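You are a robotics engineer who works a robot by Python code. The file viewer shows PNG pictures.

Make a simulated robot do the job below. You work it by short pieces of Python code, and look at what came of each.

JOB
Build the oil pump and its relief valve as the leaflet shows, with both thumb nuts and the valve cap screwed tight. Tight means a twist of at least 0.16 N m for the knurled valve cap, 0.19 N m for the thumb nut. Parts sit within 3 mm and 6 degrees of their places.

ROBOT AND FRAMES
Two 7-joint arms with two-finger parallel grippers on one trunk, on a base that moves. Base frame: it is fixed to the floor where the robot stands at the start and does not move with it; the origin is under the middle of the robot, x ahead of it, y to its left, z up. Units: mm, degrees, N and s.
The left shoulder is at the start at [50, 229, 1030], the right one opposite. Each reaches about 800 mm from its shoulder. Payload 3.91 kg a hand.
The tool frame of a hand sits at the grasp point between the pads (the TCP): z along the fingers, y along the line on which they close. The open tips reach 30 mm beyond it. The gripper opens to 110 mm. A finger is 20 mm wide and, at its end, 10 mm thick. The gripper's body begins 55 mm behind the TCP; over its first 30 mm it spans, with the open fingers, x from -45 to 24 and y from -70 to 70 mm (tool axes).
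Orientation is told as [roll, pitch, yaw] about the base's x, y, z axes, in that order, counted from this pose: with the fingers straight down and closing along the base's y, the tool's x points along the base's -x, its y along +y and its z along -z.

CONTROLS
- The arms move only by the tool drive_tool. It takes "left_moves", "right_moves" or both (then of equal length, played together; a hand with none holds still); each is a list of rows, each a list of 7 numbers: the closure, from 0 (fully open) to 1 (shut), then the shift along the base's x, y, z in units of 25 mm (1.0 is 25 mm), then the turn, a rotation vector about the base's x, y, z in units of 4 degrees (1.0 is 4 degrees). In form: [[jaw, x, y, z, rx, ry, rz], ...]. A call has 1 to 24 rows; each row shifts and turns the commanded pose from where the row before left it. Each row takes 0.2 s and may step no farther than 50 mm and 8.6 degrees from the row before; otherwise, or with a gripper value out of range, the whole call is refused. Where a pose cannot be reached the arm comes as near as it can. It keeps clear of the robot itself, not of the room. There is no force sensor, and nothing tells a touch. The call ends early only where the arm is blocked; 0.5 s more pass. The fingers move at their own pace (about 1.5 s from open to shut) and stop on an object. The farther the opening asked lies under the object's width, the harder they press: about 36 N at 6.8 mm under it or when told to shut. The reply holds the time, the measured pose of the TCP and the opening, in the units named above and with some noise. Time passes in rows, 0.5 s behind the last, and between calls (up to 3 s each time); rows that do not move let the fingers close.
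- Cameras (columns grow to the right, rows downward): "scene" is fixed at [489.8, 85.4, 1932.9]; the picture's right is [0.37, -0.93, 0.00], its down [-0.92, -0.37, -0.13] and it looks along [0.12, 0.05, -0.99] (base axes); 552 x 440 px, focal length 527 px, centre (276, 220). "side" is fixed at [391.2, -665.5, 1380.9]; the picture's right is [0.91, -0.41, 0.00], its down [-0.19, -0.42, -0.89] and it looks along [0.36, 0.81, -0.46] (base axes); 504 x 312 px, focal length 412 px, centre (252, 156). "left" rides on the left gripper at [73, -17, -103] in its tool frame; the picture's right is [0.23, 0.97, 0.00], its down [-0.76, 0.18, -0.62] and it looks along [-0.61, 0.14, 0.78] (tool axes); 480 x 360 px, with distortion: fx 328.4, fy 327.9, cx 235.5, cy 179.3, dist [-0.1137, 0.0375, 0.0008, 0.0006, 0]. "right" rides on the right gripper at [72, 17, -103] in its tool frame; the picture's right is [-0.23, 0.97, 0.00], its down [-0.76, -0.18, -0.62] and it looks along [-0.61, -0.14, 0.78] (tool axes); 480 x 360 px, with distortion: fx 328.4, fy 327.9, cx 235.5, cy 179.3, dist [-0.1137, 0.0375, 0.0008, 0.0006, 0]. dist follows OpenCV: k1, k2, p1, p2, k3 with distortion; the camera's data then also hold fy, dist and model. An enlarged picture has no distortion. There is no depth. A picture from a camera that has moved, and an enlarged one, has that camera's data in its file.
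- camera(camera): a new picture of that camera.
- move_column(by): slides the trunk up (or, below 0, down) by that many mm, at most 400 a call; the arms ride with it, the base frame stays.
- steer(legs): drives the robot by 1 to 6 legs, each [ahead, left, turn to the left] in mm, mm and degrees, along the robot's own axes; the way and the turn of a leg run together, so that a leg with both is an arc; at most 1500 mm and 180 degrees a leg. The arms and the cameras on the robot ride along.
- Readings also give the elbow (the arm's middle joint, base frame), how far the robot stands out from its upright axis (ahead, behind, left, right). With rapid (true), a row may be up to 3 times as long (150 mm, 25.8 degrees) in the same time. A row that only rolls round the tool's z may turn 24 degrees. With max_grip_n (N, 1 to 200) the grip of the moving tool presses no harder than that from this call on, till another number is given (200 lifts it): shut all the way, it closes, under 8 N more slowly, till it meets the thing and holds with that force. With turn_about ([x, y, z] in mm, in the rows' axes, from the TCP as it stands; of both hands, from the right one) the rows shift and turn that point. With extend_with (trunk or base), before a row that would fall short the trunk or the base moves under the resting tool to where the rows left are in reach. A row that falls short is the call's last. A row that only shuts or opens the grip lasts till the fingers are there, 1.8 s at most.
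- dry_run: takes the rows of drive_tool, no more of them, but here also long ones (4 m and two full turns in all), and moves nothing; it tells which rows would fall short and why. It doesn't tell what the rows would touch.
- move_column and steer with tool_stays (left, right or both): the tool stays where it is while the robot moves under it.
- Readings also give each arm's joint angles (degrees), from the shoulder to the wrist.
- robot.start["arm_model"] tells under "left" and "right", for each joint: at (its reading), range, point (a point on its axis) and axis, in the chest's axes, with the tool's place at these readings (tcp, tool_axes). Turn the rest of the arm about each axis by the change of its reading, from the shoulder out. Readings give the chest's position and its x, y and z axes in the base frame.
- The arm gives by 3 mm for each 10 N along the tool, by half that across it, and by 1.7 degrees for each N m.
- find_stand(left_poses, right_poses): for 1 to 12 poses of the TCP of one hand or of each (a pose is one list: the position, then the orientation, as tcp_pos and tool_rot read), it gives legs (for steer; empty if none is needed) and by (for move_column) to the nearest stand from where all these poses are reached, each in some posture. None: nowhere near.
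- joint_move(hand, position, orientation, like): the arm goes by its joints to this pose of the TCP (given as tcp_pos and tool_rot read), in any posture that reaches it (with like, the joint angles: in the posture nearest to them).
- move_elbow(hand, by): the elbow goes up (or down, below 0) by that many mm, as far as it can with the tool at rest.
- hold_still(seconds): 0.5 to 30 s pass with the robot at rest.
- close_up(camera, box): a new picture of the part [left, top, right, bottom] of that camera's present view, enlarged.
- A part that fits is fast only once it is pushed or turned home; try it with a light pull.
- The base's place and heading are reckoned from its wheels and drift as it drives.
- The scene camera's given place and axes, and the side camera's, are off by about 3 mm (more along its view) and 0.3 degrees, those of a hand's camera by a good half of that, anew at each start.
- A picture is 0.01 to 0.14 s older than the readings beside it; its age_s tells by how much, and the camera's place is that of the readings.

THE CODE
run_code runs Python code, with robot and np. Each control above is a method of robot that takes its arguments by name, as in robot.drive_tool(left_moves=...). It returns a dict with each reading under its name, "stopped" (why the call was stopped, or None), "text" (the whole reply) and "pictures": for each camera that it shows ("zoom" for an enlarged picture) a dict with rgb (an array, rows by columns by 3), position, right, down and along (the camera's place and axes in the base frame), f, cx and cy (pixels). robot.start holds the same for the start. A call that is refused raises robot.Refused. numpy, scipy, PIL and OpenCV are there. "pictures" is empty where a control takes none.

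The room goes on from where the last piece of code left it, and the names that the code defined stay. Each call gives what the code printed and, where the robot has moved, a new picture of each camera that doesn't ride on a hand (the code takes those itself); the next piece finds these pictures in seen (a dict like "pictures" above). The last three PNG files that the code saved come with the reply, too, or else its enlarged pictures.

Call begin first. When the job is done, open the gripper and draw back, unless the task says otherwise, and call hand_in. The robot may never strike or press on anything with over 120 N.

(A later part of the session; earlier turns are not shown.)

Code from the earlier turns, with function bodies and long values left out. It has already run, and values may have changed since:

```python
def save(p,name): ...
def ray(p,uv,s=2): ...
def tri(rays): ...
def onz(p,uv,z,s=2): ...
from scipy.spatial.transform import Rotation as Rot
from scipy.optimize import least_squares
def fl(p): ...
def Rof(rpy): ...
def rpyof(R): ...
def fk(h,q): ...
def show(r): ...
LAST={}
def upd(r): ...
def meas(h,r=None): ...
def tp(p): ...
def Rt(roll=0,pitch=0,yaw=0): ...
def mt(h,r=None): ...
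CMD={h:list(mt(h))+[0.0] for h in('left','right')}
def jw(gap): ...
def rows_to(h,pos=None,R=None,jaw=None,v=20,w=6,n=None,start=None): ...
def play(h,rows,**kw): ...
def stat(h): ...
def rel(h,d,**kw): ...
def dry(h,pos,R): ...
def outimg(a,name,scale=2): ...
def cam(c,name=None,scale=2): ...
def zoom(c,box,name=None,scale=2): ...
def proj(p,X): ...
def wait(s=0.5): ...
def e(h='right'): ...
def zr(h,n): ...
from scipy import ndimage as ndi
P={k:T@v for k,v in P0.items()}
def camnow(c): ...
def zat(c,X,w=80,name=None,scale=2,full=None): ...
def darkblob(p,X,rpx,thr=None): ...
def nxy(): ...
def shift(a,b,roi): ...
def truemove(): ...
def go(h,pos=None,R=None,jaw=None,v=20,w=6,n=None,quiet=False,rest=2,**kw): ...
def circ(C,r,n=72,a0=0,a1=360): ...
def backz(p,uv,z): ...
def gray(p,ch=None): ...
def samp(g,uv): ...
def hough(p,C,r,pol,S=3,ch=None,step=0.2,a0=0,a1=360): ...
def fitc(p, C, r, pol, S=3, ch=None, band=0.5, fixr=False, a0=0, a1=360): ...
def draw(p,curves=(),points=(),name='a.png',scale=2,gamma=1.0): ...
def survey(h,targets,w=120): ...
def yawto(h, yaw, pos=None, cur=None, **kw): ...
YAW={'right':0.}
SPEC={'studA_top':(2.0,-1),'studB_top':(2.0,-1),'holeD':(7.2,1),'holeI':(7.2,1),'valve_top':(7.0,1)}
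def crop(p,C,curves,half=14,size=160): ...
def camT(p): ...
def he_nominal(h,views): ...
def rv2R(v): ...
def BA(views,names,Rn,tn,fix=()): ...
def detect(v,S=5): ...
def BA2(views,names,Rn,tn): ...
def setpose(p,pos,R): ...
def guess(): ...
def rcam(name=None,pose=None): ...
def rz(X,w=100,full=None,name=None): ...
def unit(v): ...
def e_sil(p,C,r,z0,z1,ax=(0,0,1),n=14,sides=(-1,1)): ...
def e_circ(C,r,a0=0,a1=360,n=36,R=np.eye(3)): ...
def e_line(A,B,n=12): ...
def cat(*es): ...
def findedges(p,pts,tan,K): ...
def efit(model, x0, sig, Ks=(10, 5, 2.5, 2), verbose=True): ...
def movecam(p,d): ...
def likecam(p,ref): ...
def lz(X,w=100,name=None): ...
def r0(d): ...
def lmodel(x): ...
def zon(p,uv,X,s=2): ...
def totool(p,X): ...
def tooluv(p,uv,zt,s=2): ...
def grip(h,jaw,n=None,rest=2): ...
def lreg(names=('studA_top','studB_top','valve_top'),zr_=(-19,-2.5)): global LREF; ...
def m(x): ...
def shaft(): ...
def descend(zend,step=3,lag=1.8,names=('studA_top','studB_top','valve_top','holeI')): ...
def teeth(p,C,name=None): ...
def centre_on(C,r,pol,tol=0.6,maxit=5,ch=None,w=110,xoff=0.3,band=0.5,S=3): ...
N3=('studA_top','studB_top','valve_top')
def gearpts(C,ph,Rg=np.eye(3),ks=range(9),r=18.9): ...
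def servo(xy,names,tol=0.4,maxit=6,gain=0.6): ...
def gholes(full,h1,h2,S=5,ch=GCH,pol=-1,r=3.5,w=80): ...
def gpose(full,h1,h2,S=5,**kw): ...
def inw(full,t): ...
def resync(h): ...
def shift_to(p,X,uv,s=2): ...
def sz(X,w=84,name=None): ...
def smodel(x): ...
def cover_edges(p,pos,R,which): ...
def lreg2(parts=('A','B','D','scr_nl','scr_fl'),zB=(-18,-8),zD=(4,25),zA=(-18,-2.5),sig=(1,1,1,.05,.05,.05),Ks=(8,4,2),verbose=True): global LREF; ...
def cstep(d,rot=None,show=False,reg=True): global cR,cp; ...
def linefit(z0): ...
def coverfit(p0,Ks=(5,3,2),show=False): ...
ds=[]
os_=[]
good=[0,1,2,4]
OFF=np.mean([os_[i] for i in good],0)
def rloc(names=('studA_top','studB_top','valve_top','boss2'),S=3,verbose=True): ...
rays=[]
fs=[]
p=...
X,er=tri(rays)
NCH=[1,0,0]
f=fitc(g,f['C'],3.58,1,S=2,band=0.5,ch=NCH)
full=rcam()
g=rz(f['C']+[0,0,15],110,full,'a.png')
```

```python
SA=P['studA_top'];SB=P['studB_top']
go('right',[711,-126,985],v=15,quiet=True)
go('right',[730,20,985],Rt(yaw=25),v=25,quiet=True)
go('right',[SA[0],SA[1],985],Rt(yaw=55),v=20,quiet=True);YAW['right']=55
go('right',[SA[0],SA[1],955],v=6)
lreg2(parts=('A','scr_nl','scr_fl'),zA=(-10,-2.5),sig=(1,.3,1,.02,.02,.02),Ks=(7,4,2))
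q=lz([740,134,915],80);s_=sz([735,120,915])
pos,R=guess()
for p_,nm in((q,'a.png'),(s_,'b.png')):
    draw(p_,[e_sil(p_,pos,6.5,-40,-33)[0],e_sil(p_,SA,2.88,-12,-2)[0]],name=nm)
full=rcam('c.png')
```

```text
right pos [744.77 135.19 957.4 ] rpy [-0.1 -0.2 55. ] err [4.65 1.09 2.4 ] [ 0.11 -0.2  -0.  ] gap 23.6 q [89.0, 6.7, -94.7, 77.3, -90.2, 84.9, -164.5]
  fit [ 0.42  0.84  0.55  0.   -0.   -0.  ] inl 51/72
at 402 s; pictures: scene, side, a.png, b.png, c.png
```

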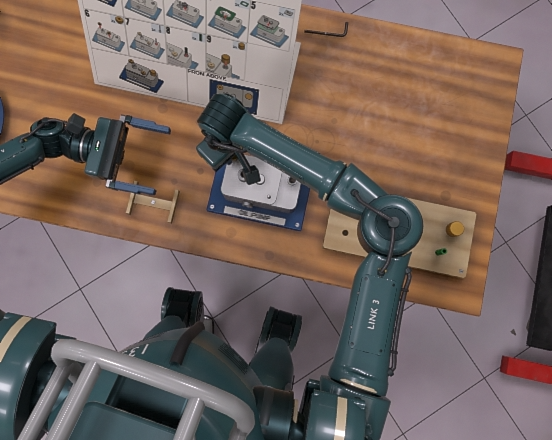

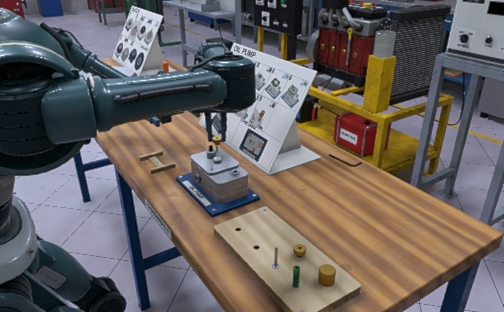

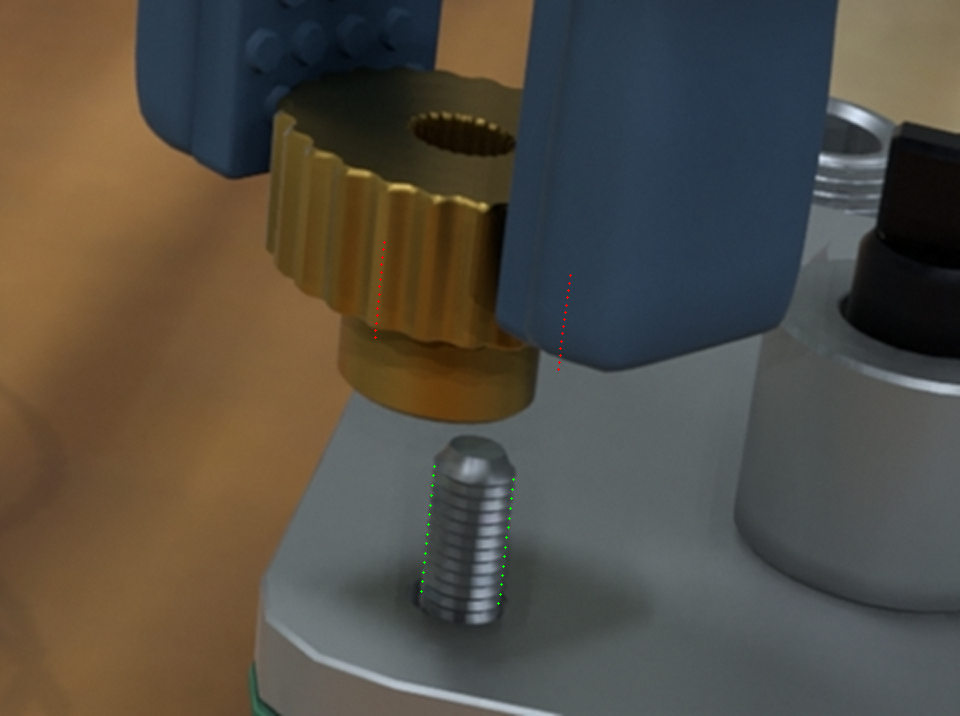

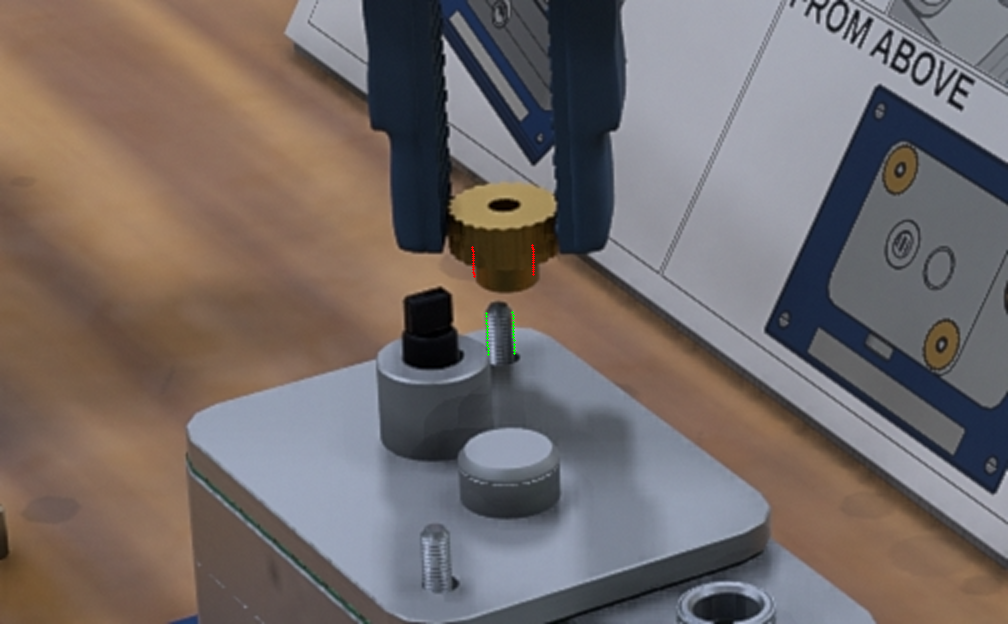

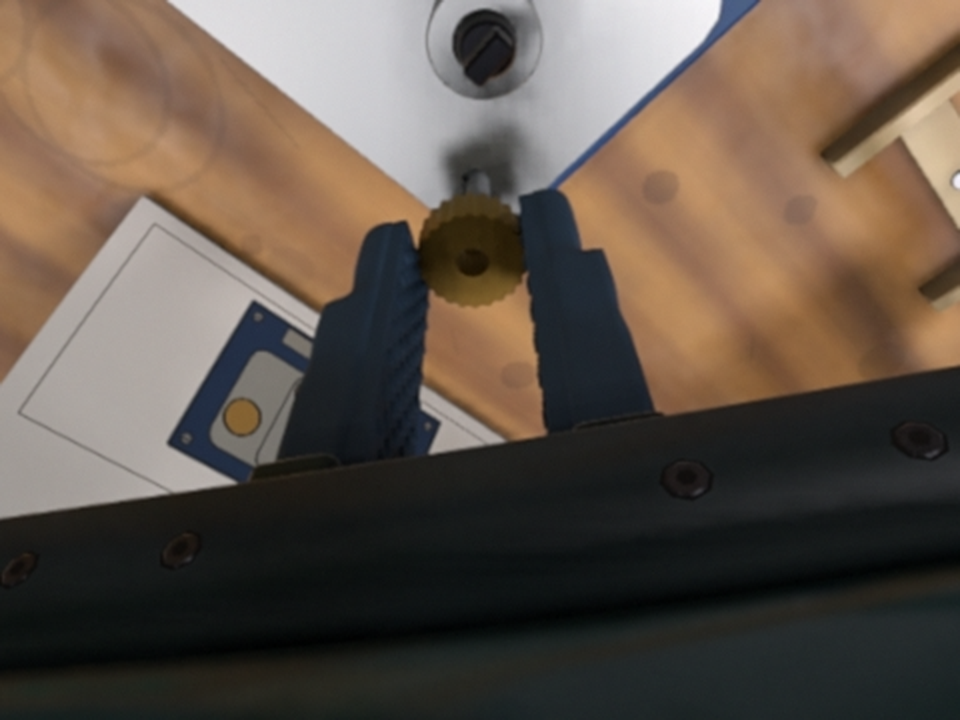

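```python
NR,NH=7.0,17.5
def azim(p,C): v=p['position']-np.array(C);return np.degrees(np.arctan2(v[1],v[0]))
def nutfit(C0,free=False,show=False,Ks=(8,4,2),hole=(True,True),collar=(True,True)):
    C0=np.array(C0,float);q=lz(C0-[0,0,14],80);s_=sz(C0-[0,0,14])
    def model(x):
        C=x[:3];r,H=(x[3],x[4]) if free else (NR,NH);out=[]
        for p_,hh,cc_ in zip((q,s_),hole,collar):
            az=azim(p_,C);es=[]
            if cc_: es+=[e_sil(p_,C,r,-H+0.8,-H+3,n=5),e_circ(C-[0,0,H],r-0.3,az-70,az+70,12)]
            if hh: es.append(e_circ(C,3.6,n=16))
            if es: out.append((p_,cat(*es)))
        return out
    x=efit(model,np.r_[C0,NR,NH] if free else C0,[3,3,3,.5,1][:5 if free else 3],Ks=Ks,verbose=free)
    if show:
        for (p_,e_),nm in zip(model(x),('a.png','b.png')): draw(p_,[e_[0]],name=nm)
    return x
x=nutfit([743.2,135.3,932.6],True,True);NR,NH=x[3],x[4];NC=x[:3];print(NC-SA, NC-CMD['right'][0])
```

```text
fit [743.79 133.12 932.34   7.13  17.21] inl 33/76
[ 3.67 -0.98 23.86] [  3.67  -0.98 -22.66]
at 402 s; pictures: a.png, b.png
```

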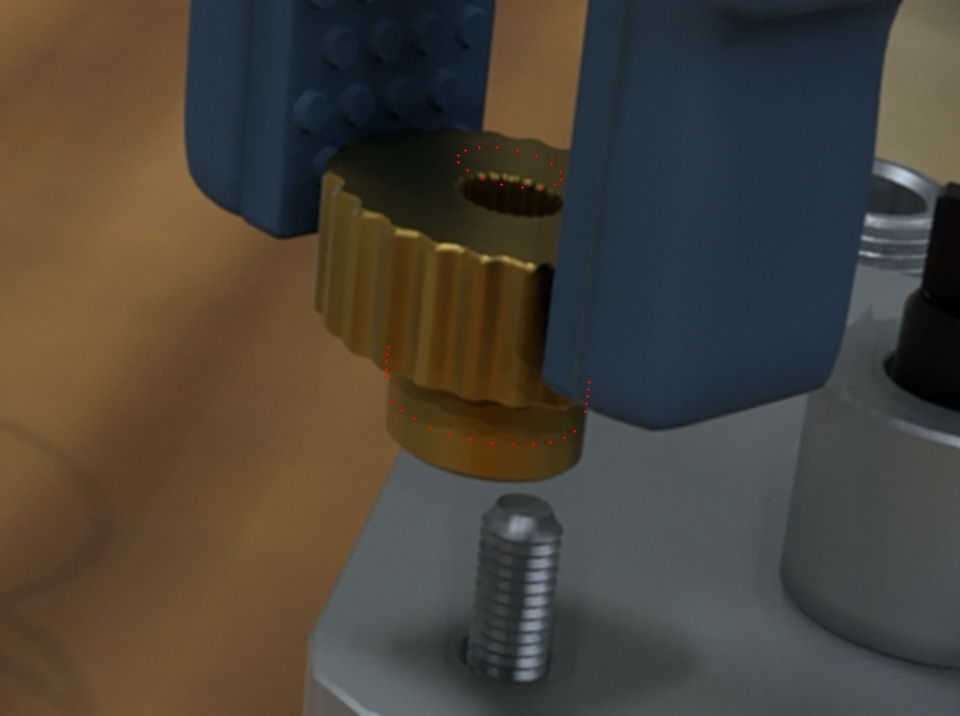

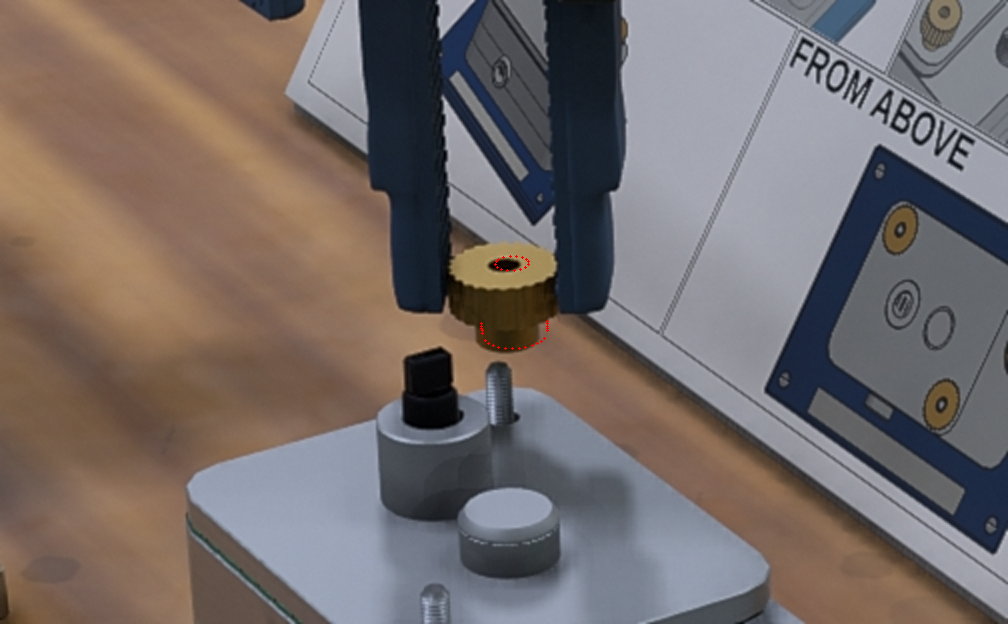

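```python
def coarse(items,rng=3.0,step=0.25):
    # items: (picture,(pts,tan)); returns the 3D shift with the strongest edges
    g=np.arange(-rng,rng+.01,step);D=np.stack(np.meshgrid(g,g,g,indexing='ij'),-1).reshape(-1,3);S=np.zeros(len(D))
    for p,(pts,tan) in items:
        uv=np.atleast_2d(proj(p,pts));t=np.atleast_2d(proj(p,pts+0.05*tan))-uv;t/=np.linalg.norm(t,axis=1)[:,None];nr=np.stack([-t[:,1],t[:,0]],1)
        c=pts.mean(0);J=np.stack([proj(p,c+k)-proj(p,c) for k in np.eye(3)],0)
        sh=D@J;a=np.sqrt(p['rgb'].astype(float)+8)*22
        gx=np.stack([ndi.gaussian_filter(a[...,c_],1.0,order=(0,1)) for c_ in range(3)],-1);gy=np.stack([ndi.gaussian_filter(a[...,c_],1.0,order=(1,0)) for c_ in range(3)],-1)
        U=np.rint(uv[None]+sh[:,None]).astype(int);U[...,0]=U[...,0].clip(0,a.shape[1]-1);U[...,1]=U[...,1].clip(0,a.shape[0]-1)
        d=gx[U[...,1],U[...,0]]*nr[None,:,0,None]+gy[U[...,1],U[...,0]]*nr[None,:,1,None]
        S+=np.sqrt(np.minimum(np.linalg.norm(d,axis=-1),20)).sum(1)
    return D[S.argmax()]
def nutfit(C0,free=False,show=False,Ks=(3,2),hole=(True,True),collar=(True,True),rng=3):
    C0=np.array(C0,float);q=lz(C0-[0,0,14],80);s_=sz(C0-[0,0,14])
    def model(x):
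        C=x[:3];r,H=(x[3],x[4]) if free else (NR,NH);out=[]
        for p_,hh,cc_ in zip((q,s_),hole,collar):
            az=azim(p_,C);es=[]
            if cc_: es+=[e_sil(p_,C,r,-H+0.8,-H+2.5,n=5),e_circ(C-[0,0,H],r-0.2,az-70,az+70,12)]
            if hh: es.append(e_circ(C,3.6,n=16))
            if es: out.append((p_,cat(*es)))
        return out
    C0=C0+coarse(model(np.r_[C0,NR,NH]),rng)
    x=efit(model,np.r_[C0,NR,NH] if free else C0,[3,3,3,.5,1][:5 if free else 3],Ks=Ks,verbose=True)
    if show:
        for (p_,e_),nm in zip(model(x),('a.png','b.png')): draw(p_,[e_[0]],name=nm)
    return x
NR,NH=7.0,17.6
x=nutfit([743.2,135.3,931.6],True,True);NR,NH=x[3],x[4];NC=x[:3];print(NC-SA, NC-CMD['right'][0])
```

```text
fit [743.26 135.6  931.27   6.94  17.88] inl 64/76
[ 3.14  1.5  22.79] [  3.14   1.5  -23.73]
at 402 s; pictures: a.png, b.png
```

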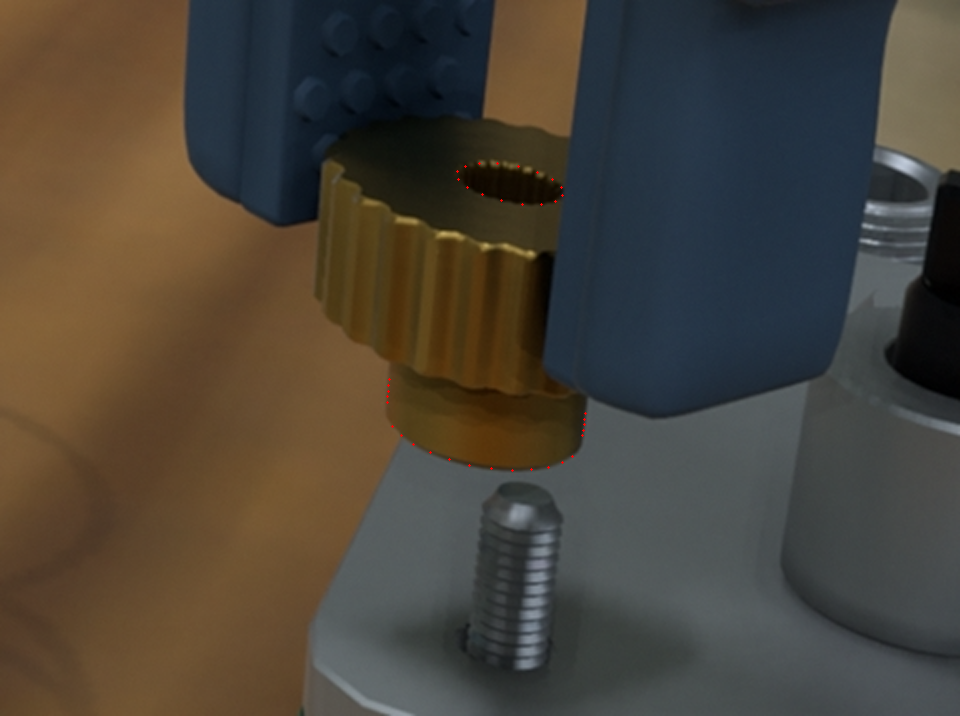

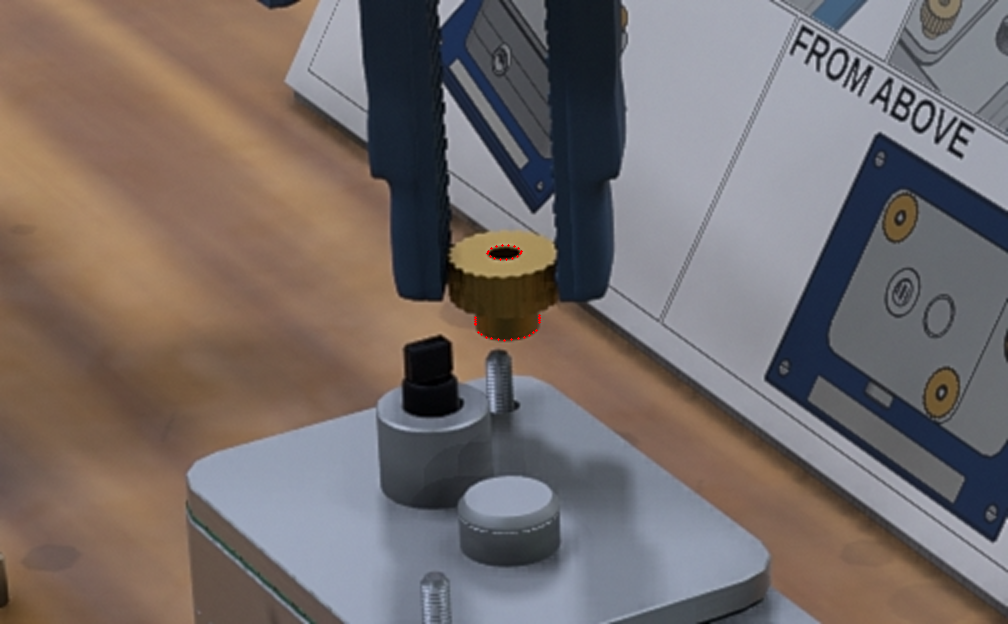

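```python
def lquick(): lreg2(parts=('scr_nl','scr_fl'),sig=(.7,.1,.7,.005,.005,.005),Ks=(6,3,2),verbose=False)
def nstep(d,S,show=False,**kw):
    global NC
    rel('right',d,v=1.5,quiet=True);lquick();NC=nutfit(NC+d,show=show,**kw)
    er=NC-S;print('   off',er[:2],'bottom above stud top %.2f'%(er[2]-NH),'top-cmd %.2f'%(NC[2]-CMD['right'][0][2]));return er
er=NC-SA
er=nstep(np.array([-0.8*er[0],-0.8*er[1],-2.5]),SA)
for i in range(4):
    if np.linalg.norm(er[:2])<0.5: break
    er=nstep(np.array([-0.6*er[0],-0.6*er[1],0]),SA)
for i in range(8):
    k=0.4 if np.linalg.norm(er[:2])>0.45 else 0
    er=nstep(np.array([-k*er[0],-k*er[1],-1.5]),SA)
    if NC[2]-CMD['right'][0][2]>-21.5: print('LAG');break
NC=nutfit(NC,show=True)
```

```text
fit [740.1  134.39 928.98] inl 68/76
   off [-0.03  0.29] bottom above stud top 2.62 top-cmd -23.52
  fit [739.48 134.18 926.72] inl 68/76
   off [-0.65  0.08] bottom above stud top 0.36 top-cmd -24.28
  fit [738.68 134.3  925.29] inl 69/76
   off [-1.44  0.2 ] bottom above stud top -1.07 top-cmd -24.21
  fit [740.06 134.25 923.43] inl 66/76
   off [-0.07  0.15] bottom above stud top -2.93 top-cmd -24.57
  fit [740.08 133.85 922.44] inl 69/76
   off [-0.05 -0.25] bottom above stud top -3.92 top-cmd -24.06
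  fit [740.1  133.8  921.14] inl 68/76
   off [-0.02 -0.3 ] bottom above stud top -5.22 top-cmd -23.86
  fit [740.16 134.15 919.49] inl 65/76
   off [0.04 0.04] bottom above stud top -6.87 top-cmd -24.01
  fit [739.94 134.67 917.86] inl 65/76
   off [-0.18  0.57] bottom above stud top -8.50 top-cmd -24.14
  fit [739.92 134.63 917.87] inl 63/76
   off [-0.21  0.53] bottom above stud top -8.49 top-cmd -22.63
  fit [739.94 134.64 917.89] inl 65/76
at 410 s; pictures: scene, side, a.png, b.png
```

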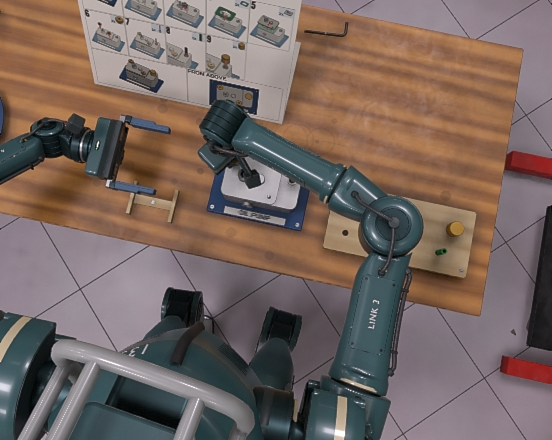

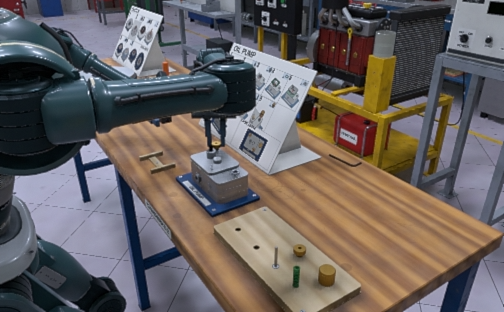

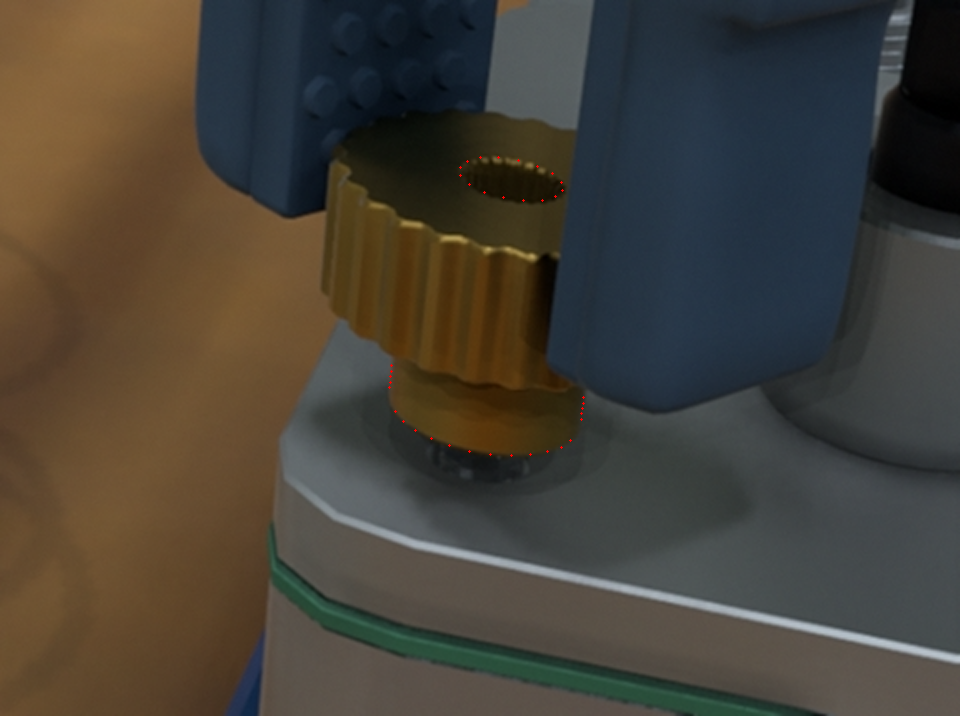

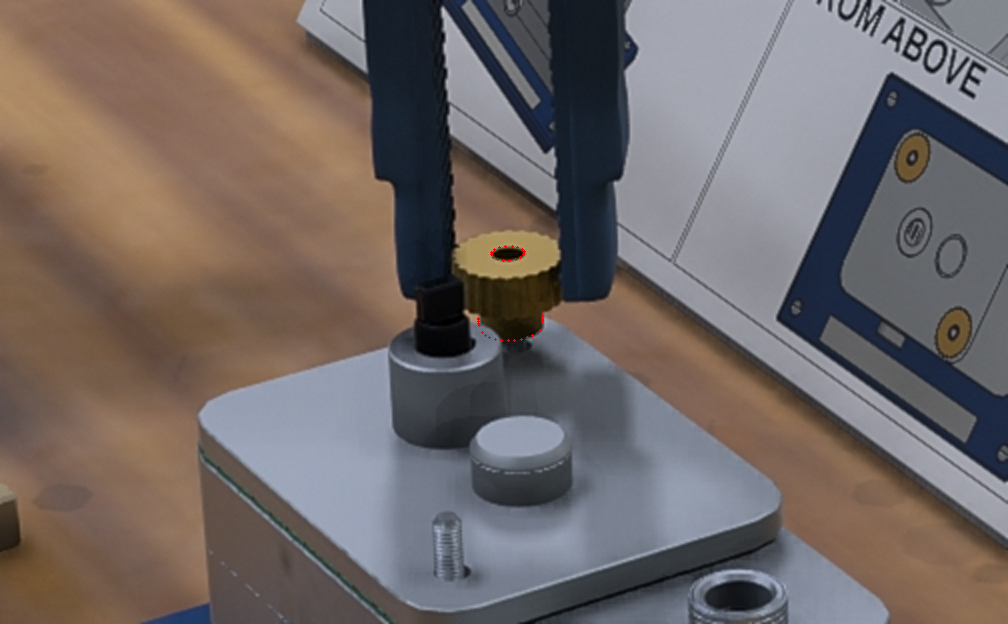

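```python
er=nstep(np.array([0,0,-1.0]),SA)
def nutz(S,z0,show=None,r=None,H=None):
    # height of the collar's lower rim, on the stud's axis, from the left camera
    lquick();q=lz([S[0],S[1],z0-12],80);az=azim(q,S)
    def model(x): return [(q,cat(e_circ([x[0],S[1],x[1]-NH],NR-0.2,az-70,az+70,20),e_sil(q,[x[0],S[1],x[1]],NR,-NH+0.8,-NH+2.5,n=5)))]
    x=efit(model,[S[0],z0],[1,1],Ks=(9,4,2),verbose=False)
    if show: draw(q,[model(x)[0][1][0]],name=show)
    return x
def twist(deg,dz=0,w=7.5,rest=2):
    n=int(np.ceil(abs(deg)/w));j=CMD['right'][2]
    play('right',[[j,0,0,dz/n/25,0,0,deg/n/4]]*n+zr('right',rest));YAW['right']+=deg
def yawerr():
    return np.degrees(Rot.from_matrix(mt('right')[1]@CMD['right'][1].T).as_rotvec())
zt=NC[2]
for i in range(4):
    twist(-30,-0.1);x=nutz(SA,zt,'a.png');zt=x[1];print(YAW['right'],x,'cmd',CMD['right'][0],'err',e()-OFF,yawerr(),LAST['right_finger_gap'])
full=rcam();g=rz([SA[0],SA[1],zt],110,full,'b.png')
```

```text
fit [739.95 134.65 917.87] inl 66/76
   off [-0.17  0.55] bottom above stud top -8.49 top-cmd -21.63
25 [739.99 917.54] cmd [738.52 132.56 939.4 ] err [0.46 1.47 2.44] [ 0.3  -0.41  0.5 ] 23.6
-5 [739.97 917.42] cmd [738.52 132.56 939.3 ] err [1.27 0.83 3.54] [ 0.26 -0.42  0.1 ] 23.6
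-35 [739.94 917.28] cmd [738.52 132.56 939.2 ] err [1.55 1.29 3.54] [ 0.11 -0.2   0.2 ] 23.6
-65 [739.89 917.24] cmd [738.52 132.56 939.1 ] err [0.66 2.04 2.64] [ 0.18 -0.14 -0.  ] 23.6
at 415 s; pictures: scene, side, a.png, b.png
```

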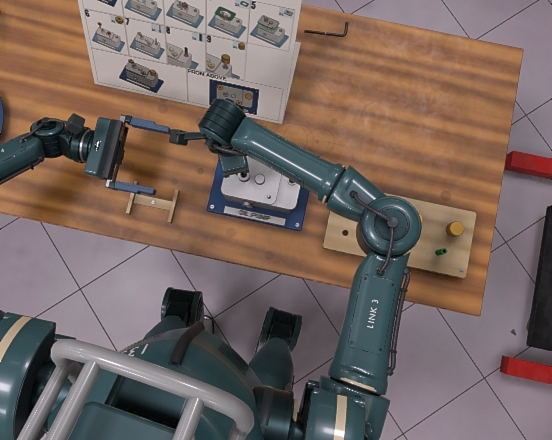

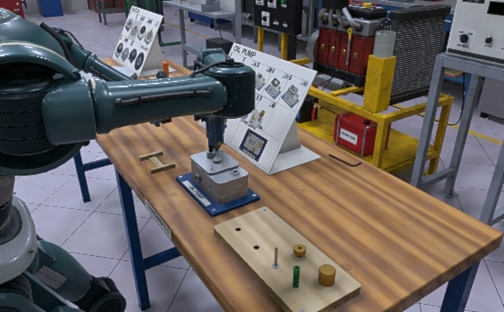

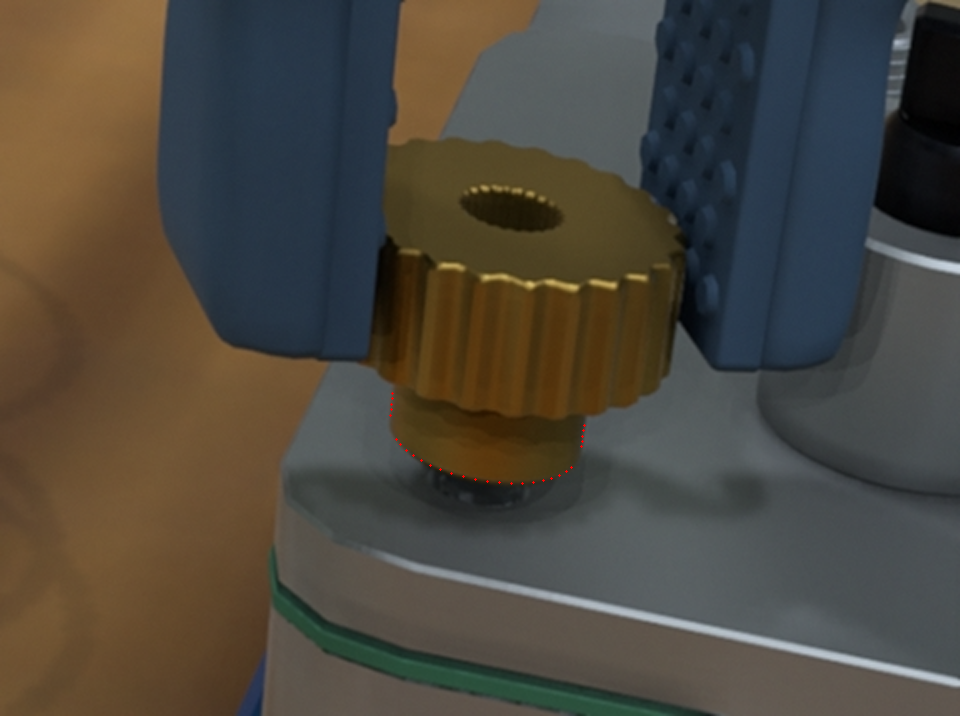

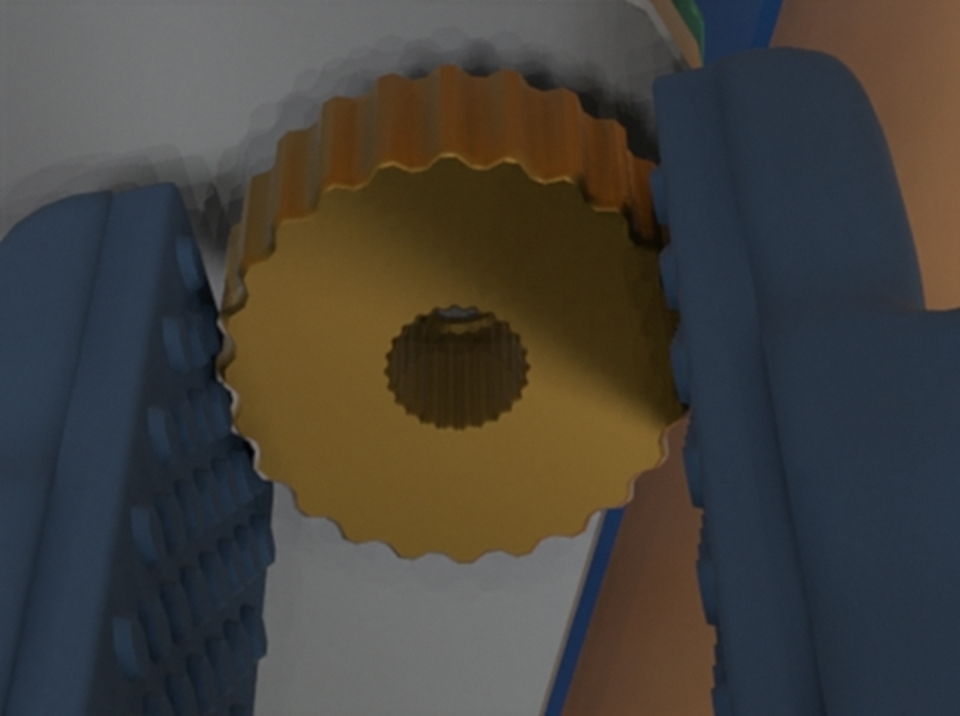

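```python
def nutphase(zt_tool=22.8,N=24,rs=(11.45,11.6,11.75,11.9),hole=True,ctr=None,w=110):
    # knurl phase relative to the tool, from the right hand camera
    full=rcam();pos,R=full['pose'];C=pos+R@[0,0,zt_tool];g=rz(C,w,full)
    if hole:
        f=fitc(g,C,3.6,0,S=2,band=0.4,ch=NCH);C=f['C']
    t=totool(g,C);a=np.r_[np.arange(-45,45,0.5),np.arange(135,225,0.5)];gg=gray(g,[1,0,-1]);g2=gray(g);c=0
    for gi in (gg,g2):
        prof=np.mean([samp(gi,proj(g,pos+(t+np.stack([r*np.cos(np.radians(a)),r*np.sin(np.radians(a)),0*a],1))@R.T)) for r in rs],0)
        for sl in (slice(0,180),slice(180,360)):
            pr=prof[sl]-ndi.gaussian_filter1d(prof[sl],20);z_=np.sum(pr*np.exp(1j*N*np.radians(a[sl])))/180
            c=c+z_**2/ (abs(z_)+1e-6)
    return (np.degrees(np.angle(c))/2/N)%(180/N),abs(c),t,g
ph=nutphase();print(ph[:3])
for i in range(7):
    twist(-29,-0.1);x=nutz(SA,zt-0.1,'a.png');zt=x[1];ph=nutphase();print(YAW['right'],x,'err',e()-OFF,yawerr(),'phase %.2f %.1f'%ph[:2],ph[2],LAST['right_joint angles'][6])
outimg(ph[3]['rgb'],'b.png')
```

```text
(np.float64(3.266867346036017), np.float64(20.81908316728348), array([-0.05,  0.08, 22.8 ]))
-94 [739.86 917.11] err [0.94 1.9  2.54] [ 0.29 -0.22  0.1 ] phase 3.56 20.9 [ 0.07  0.07 22.8 ] -15.3
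-123 [739.98 917.09] err [1.78 1.45 1.84] [ 0.08 -0.05  0.2 ] phase 3.99 17.9 [ 0.01  0.02 22.8 ] 13.6
-152 [739.92 917.05] err [1.92 1.12 1.84] [ 0.14 -0.04  0.1 ] phase 3.89 37.3 [-0.    0.02 22.8 ] 42.7
-181 [739.95 916.97] err [2.15 1.28 1.84] [ 0.3   0.09 -0.  ] phase 4.06 46.2 [-0.05 -0.03 22.8 ] 71.5
-210 [739.98 916.94] err [2.02 1.1  1.84] [ 0.26 -0.15 -0.1 ] phase 4.38 40.3 [ 0.02 -0.02 22.8 ] 100.6
-239 [739.96 916.85] err [1.79 0.94 1.84] [ 0.33 -0.15 -0.1 ] phase 4.49 41.0 [-0.13 -0.03 22.8 ] 129.9
-268 [740.   916.76] err [1.41 0.5  1.84] [ 0.21 -0.39  0.1 ] phase 4.49 5.4 [-0.02 -0.04 22.8 ] 158.9
at 425 s; pictures: scene, side, a.png, b.png
```

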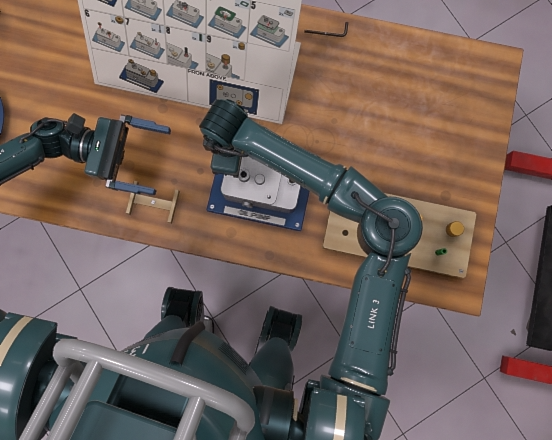

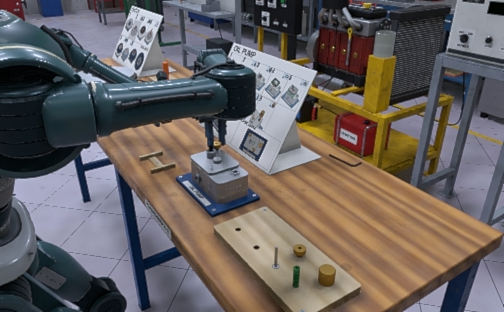

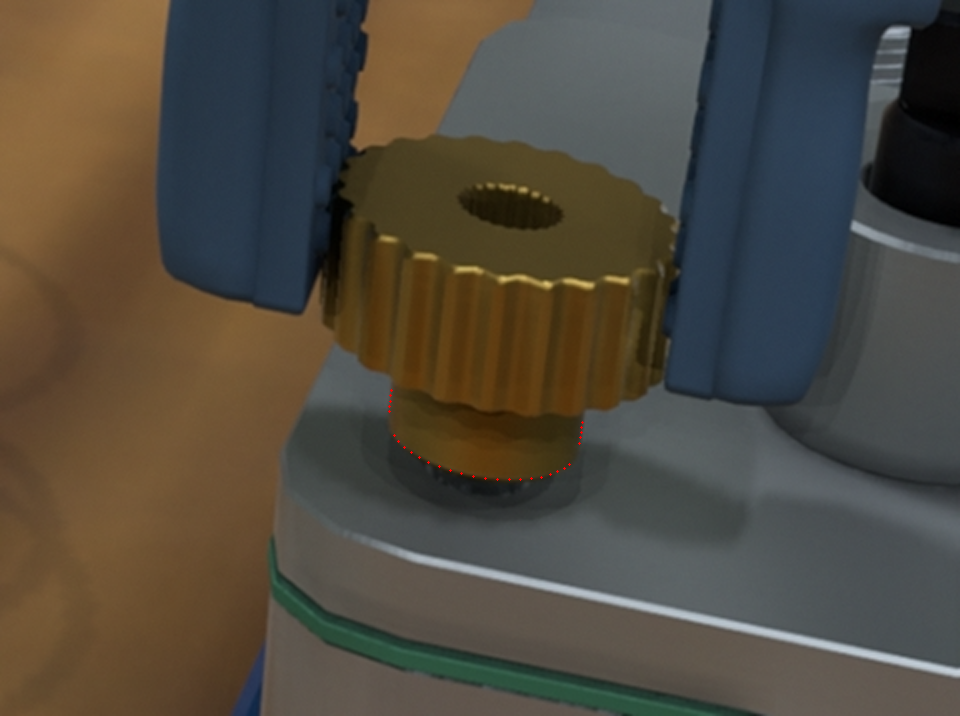

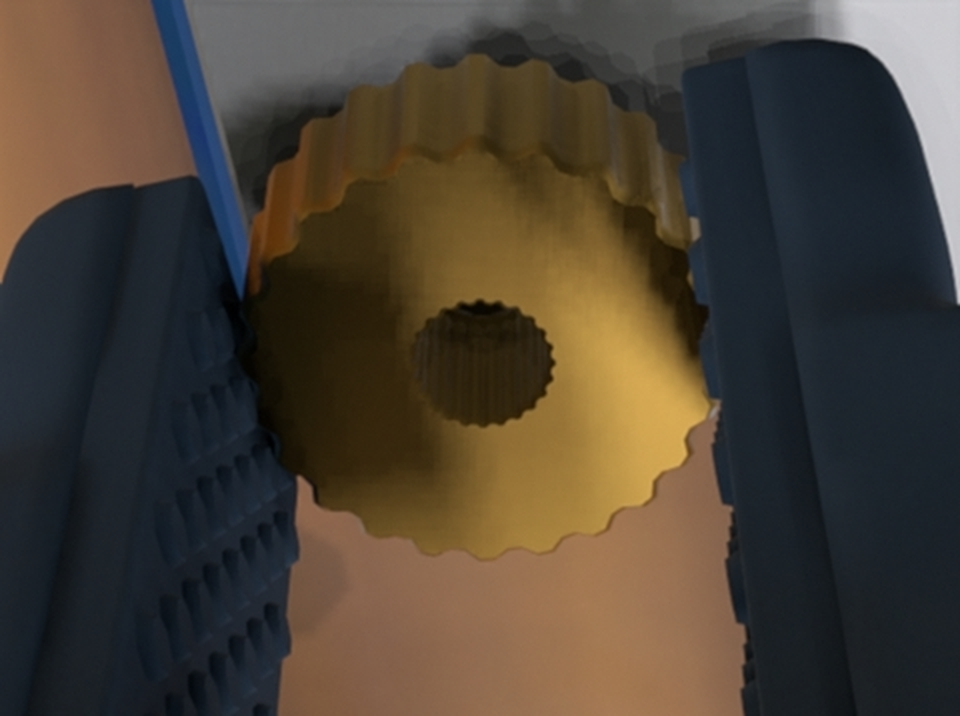

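```python
def regrip(S,zt,yaw0,gap=31,force=20,ztool=22.5):
    grip('right',jw(gap),rest=2)
    rel('right',[0,0,14],v=4,quiet=True)
    twist(yaw0-YAW['right'],w=8.4)
    go('right',[CMD['right'][0][0],CMD['right'][0][1],zt+ztool+0.8],v=3,quiet=True)
    g,f=centre_on([S[0],S[1],zt],3.6,0,ch=NCH,xoff=0.0,tol=0.7,maxit=4)
    grip('right',1.0,force,rest=4)
def stroke(S,zt,total,step=29,pitch=1.0,stop=3.0):
    ph0=nutphase()[0];n=int(round(total/step))
    for i in range(n):
        twist(-step,-pitch*step/360);x=nutz(S,zt-pitch*step/360,'a.png');zt=x[1];ph=nutphase();d=(ph[0]-ph0+3.75)%7.5-3.75;ph0=ph[0]
        print(YAW['right'],x,'err',e()-OFF,yawerr(),'dphase %.2f %.1f'%(d,ph[1]),ph[2][:2],LAST['right_joint angles'][6],LAST['right_finger_gap'])
        if yawerr()[2]>stop: break
    outimg(ph[3]['rgb'],'b.png');return zt
regrip(SA,zt,55)
zt=stroke(SA,zt,319)
```

```text
gap 31.2
in tool [-1.39  0.34 24.07] r 3.66 inl 0.97
in tool [-0.55 -0.35 23.93] r 3.66 inl 0.97
gap 24.0
26 [740.  916.7] err [-0.24  0.42  1.26] [-0.27 -0.13 -0.3 ] dphase 0.91 6.8 [0.07 0.09] -134.8 24.0
-3 [740.   916.59] err [-0.97 -0.27  1.34] [-0.21 -0.19 -0.1 ] dphase 0.43 78.5 [0.13 0.09] -105.9 24.0
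-32 [740.01 916.52] err [-0.64 -0.12  1.43] [0.02 0.22 0.  ] dphase 0.21 50.6 [0.19 0.11] -77.4 24.0
-61 [739.94 916.38] err [-0.39  0.14  1.41] [-0.05  0.09 -0.  ] dphase -0.13 20.4 [0.27 0.12] -48.4 23.7
-90 [739.94 916.29] err [2.37 0.89 2.19] [ 0.3 -0.  -0.2] dphase -0.04 21.8 [0.38 0.12] -19.4 23.7
-119 [740.01 916.23] err [2.77 0.82 2.17] [ 0.1   0.17 -0.1 ] dphase 0.23 18.9 [0.32 0.08] 9.4 23.7
-148 [740.03 916.16] err [1.91 0.56 0.45] [ 0.22  0.02 -0.1 ] dphase 0.17 31.3 [0.28 0.1 ] 38.4 23.7
-177 [739.95 916.08] err [2.16 0.21 0.53] [ 0.18  0.31 -0.2 ] dphase 0.13 44.7 [0.21 0.1 ] 67.1 23.7
-206 [739.97 916.04] err [ 1.17 -0.84  0.21] [ 0.09 -0.04 -0.4 ] dphase 0.36 37.3 [0.32 0.1 ] 96.8 23.7
-235 [739.95 916.  ] err [ 0.96 -0.9   0.19] [ 0.06 -0.08 -0.2 ] dphase 0.29 36.3 [0.22 0.15] 125.4 23.7
-264 [739.93 915.78] err [ 0.63 -1.05  0.17] [ 0.01 -0.1  -0.3 ] dphase 0.13 10.6 [0.36 0.07] 154.7 23.7
at 455 s; pictures: scene, side, a.png, b.png
```

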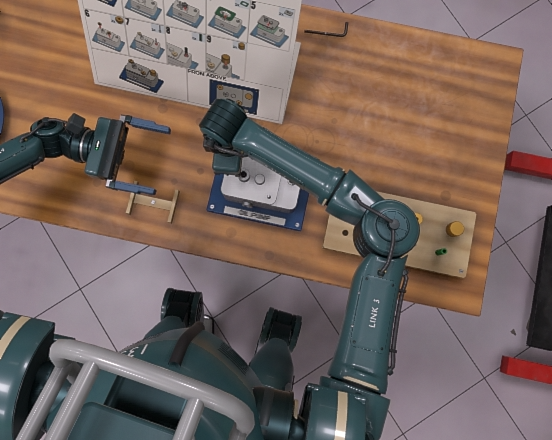

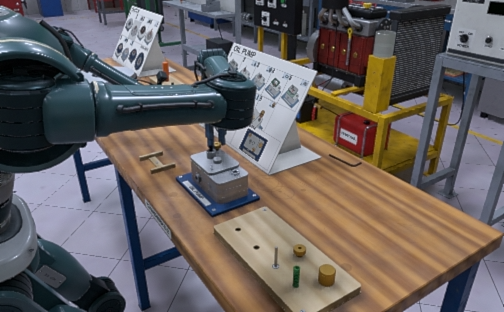

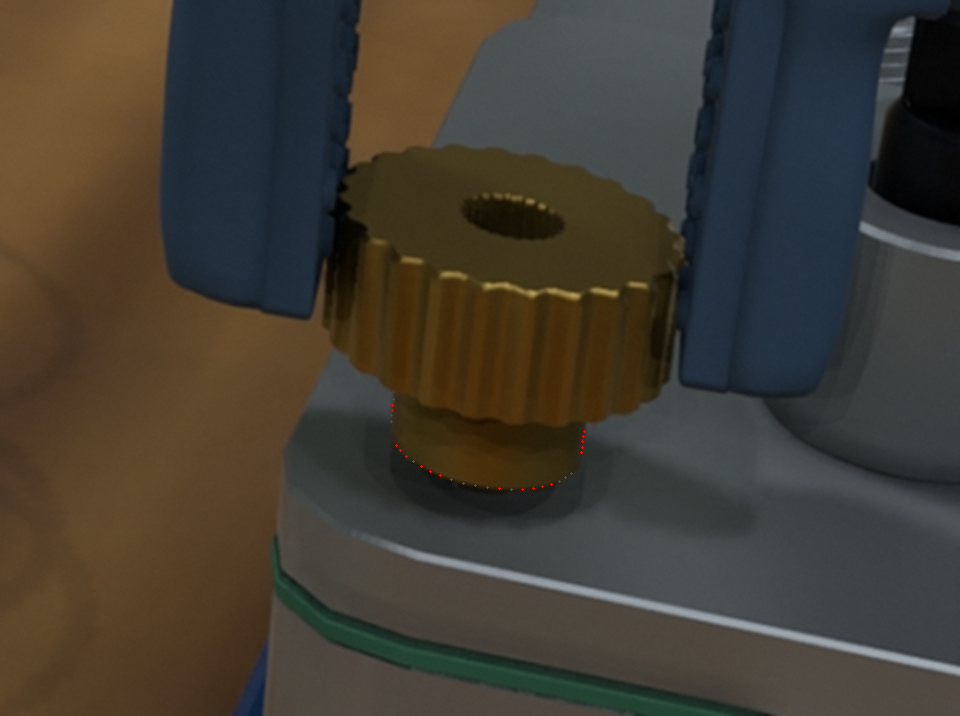

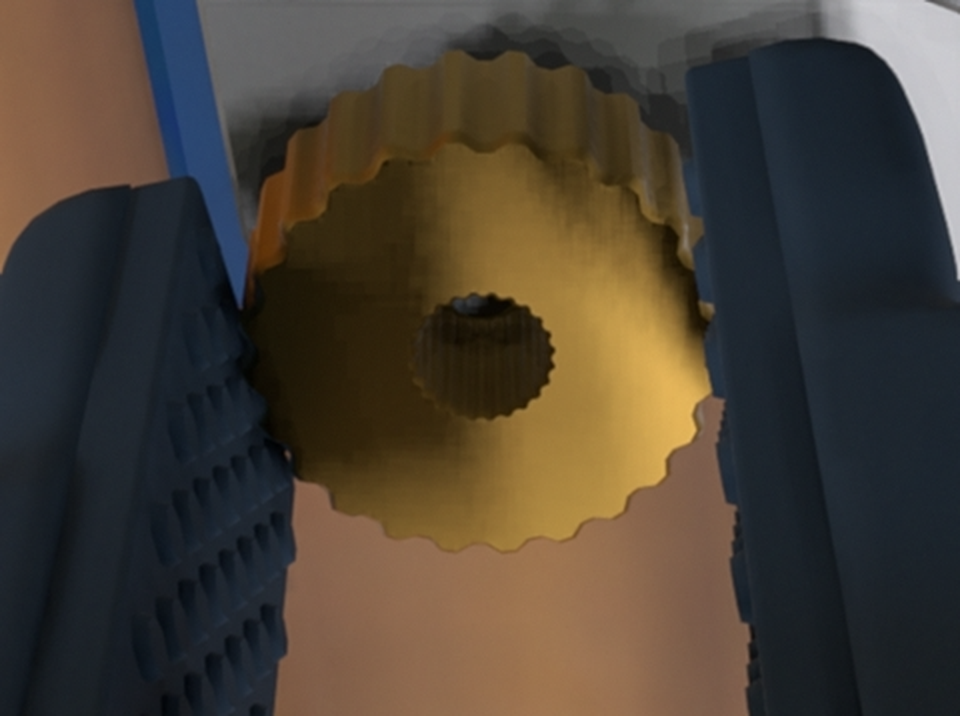

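```python
def stroke(S,zt,total,step=26.25,pitch=1.0,slipmax=2):
    ph0=nutphase()[0];n=int(round(total/step));slips=0
    for i in range(n):
        twist(-step,-pitch*step/360);x=nutz(S,zt-pitch*step/360,'a.png');zt=x[1];ph=nutphase();d=(ph[0]-ph0+3.75)%7.5-3.75;ph0=ph[0]
        print(YAW['right'],x,'err',e()-OFF,yawerr(),'dphase %.2f %.1f'%(d,ph[1]),ph[2][:2],LAST['right_joint angles'][6],LAST['right_finger_gap'])
        if abs(d)>1.6: slips+=1
        if slips>=slipmax or yawerr()[2]>1.3: print('SLIP/TIGHT');break
    outimg(ph[3]['rgb'],'b.png');return zt,slips
regrip(SA,zt,55,ztool=21.8)
zt,sl=stroke(SA,zt,315)
```

```text
gap 30.9
in tool [ 0.83 -0.08 22.49] r 3.65 inl 0.93
gap 24.2
28.75 [739.92 915.74] err [ 1.57  0.31 -0.37] [ 0.18 -0.13 -0.05] dphase -0.16 9.6 [0.54 0.  ] -138.1 24.2
2.5 [739.89 915.73] err [ 1.57  0.31 -0.29] [ 0.01 -0.2  -0.4 ] dphase 0.14 74.3 [ 0.6  -0.03] -111.6 24.2
-23.75 [739.94 915.69] err [ 1.65  0.2  -0.32] [-0.05  0.13 -0.05] dphase -0.14 33.9 [ 0.66 -0.05] -85.7 24.2
-50.0 [739.9  915.66] err [ 1.65  0.2  -0.15] [-0.33  0.24 -0.1 ] dphase -0.36 19.1 [ 0.72 -0.04] -59.5 24.2
-76.25 [740.01 915.61] err [1.44 0.13 0.03] [-0.34  0.12  0.05] dphase -1.02 23.4 [ 0.86 -0.01] -33.3 24.2
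-102.5 [739.94 915.5 ] err [1.32 0.05 0.2 ] [-0.29  0.06 -0.  ] dphase -0.30 21.7 [0.95 0.03] -7.1 24.2
-128.75 [740.   915.46] err [1.24 0.17 0.17] [-0.17  0.27 -0.05] dphase 0.13 20.5 [ 0.88 -0.  ] 19.0 24.2
-155.0 [739.9  915.36] err [1.25 0.27 0.34] [-0.13  0.27 -0.3 ] dphase -0.68 37.7 [0.83 0.1 ] 45.5 24.2
-181.25 [739.89 915.26] err [1.24 0.17 0.42] [0.2  0.1  0.15] dphase -0.42 44.6 [0.76 0.05] 71.2 24.2
-207.5 [739.94 915.2 ] err [1.34 0.15 0.49] [ 0.32  0.17 -0.  ] dphase -0.47 35.5 [0.88 0.04] 97.5 24.2
-233.75 [739.98 915.14] err [1.39 0.45 0.56] [ 0.02  0.14 -0.05] dphase -0.71 33.1 [0.86 0.01] 123.7 24.2
-260.0 [739.97 915.12] err [1.25 0.27 0.74] [ 0.21 -0.06 -0.  ] dphase 0.30 17.3 [0.94 0.26] 150.0 24.2
at 485 s; pictures: scene, side, a.png, b.png
```

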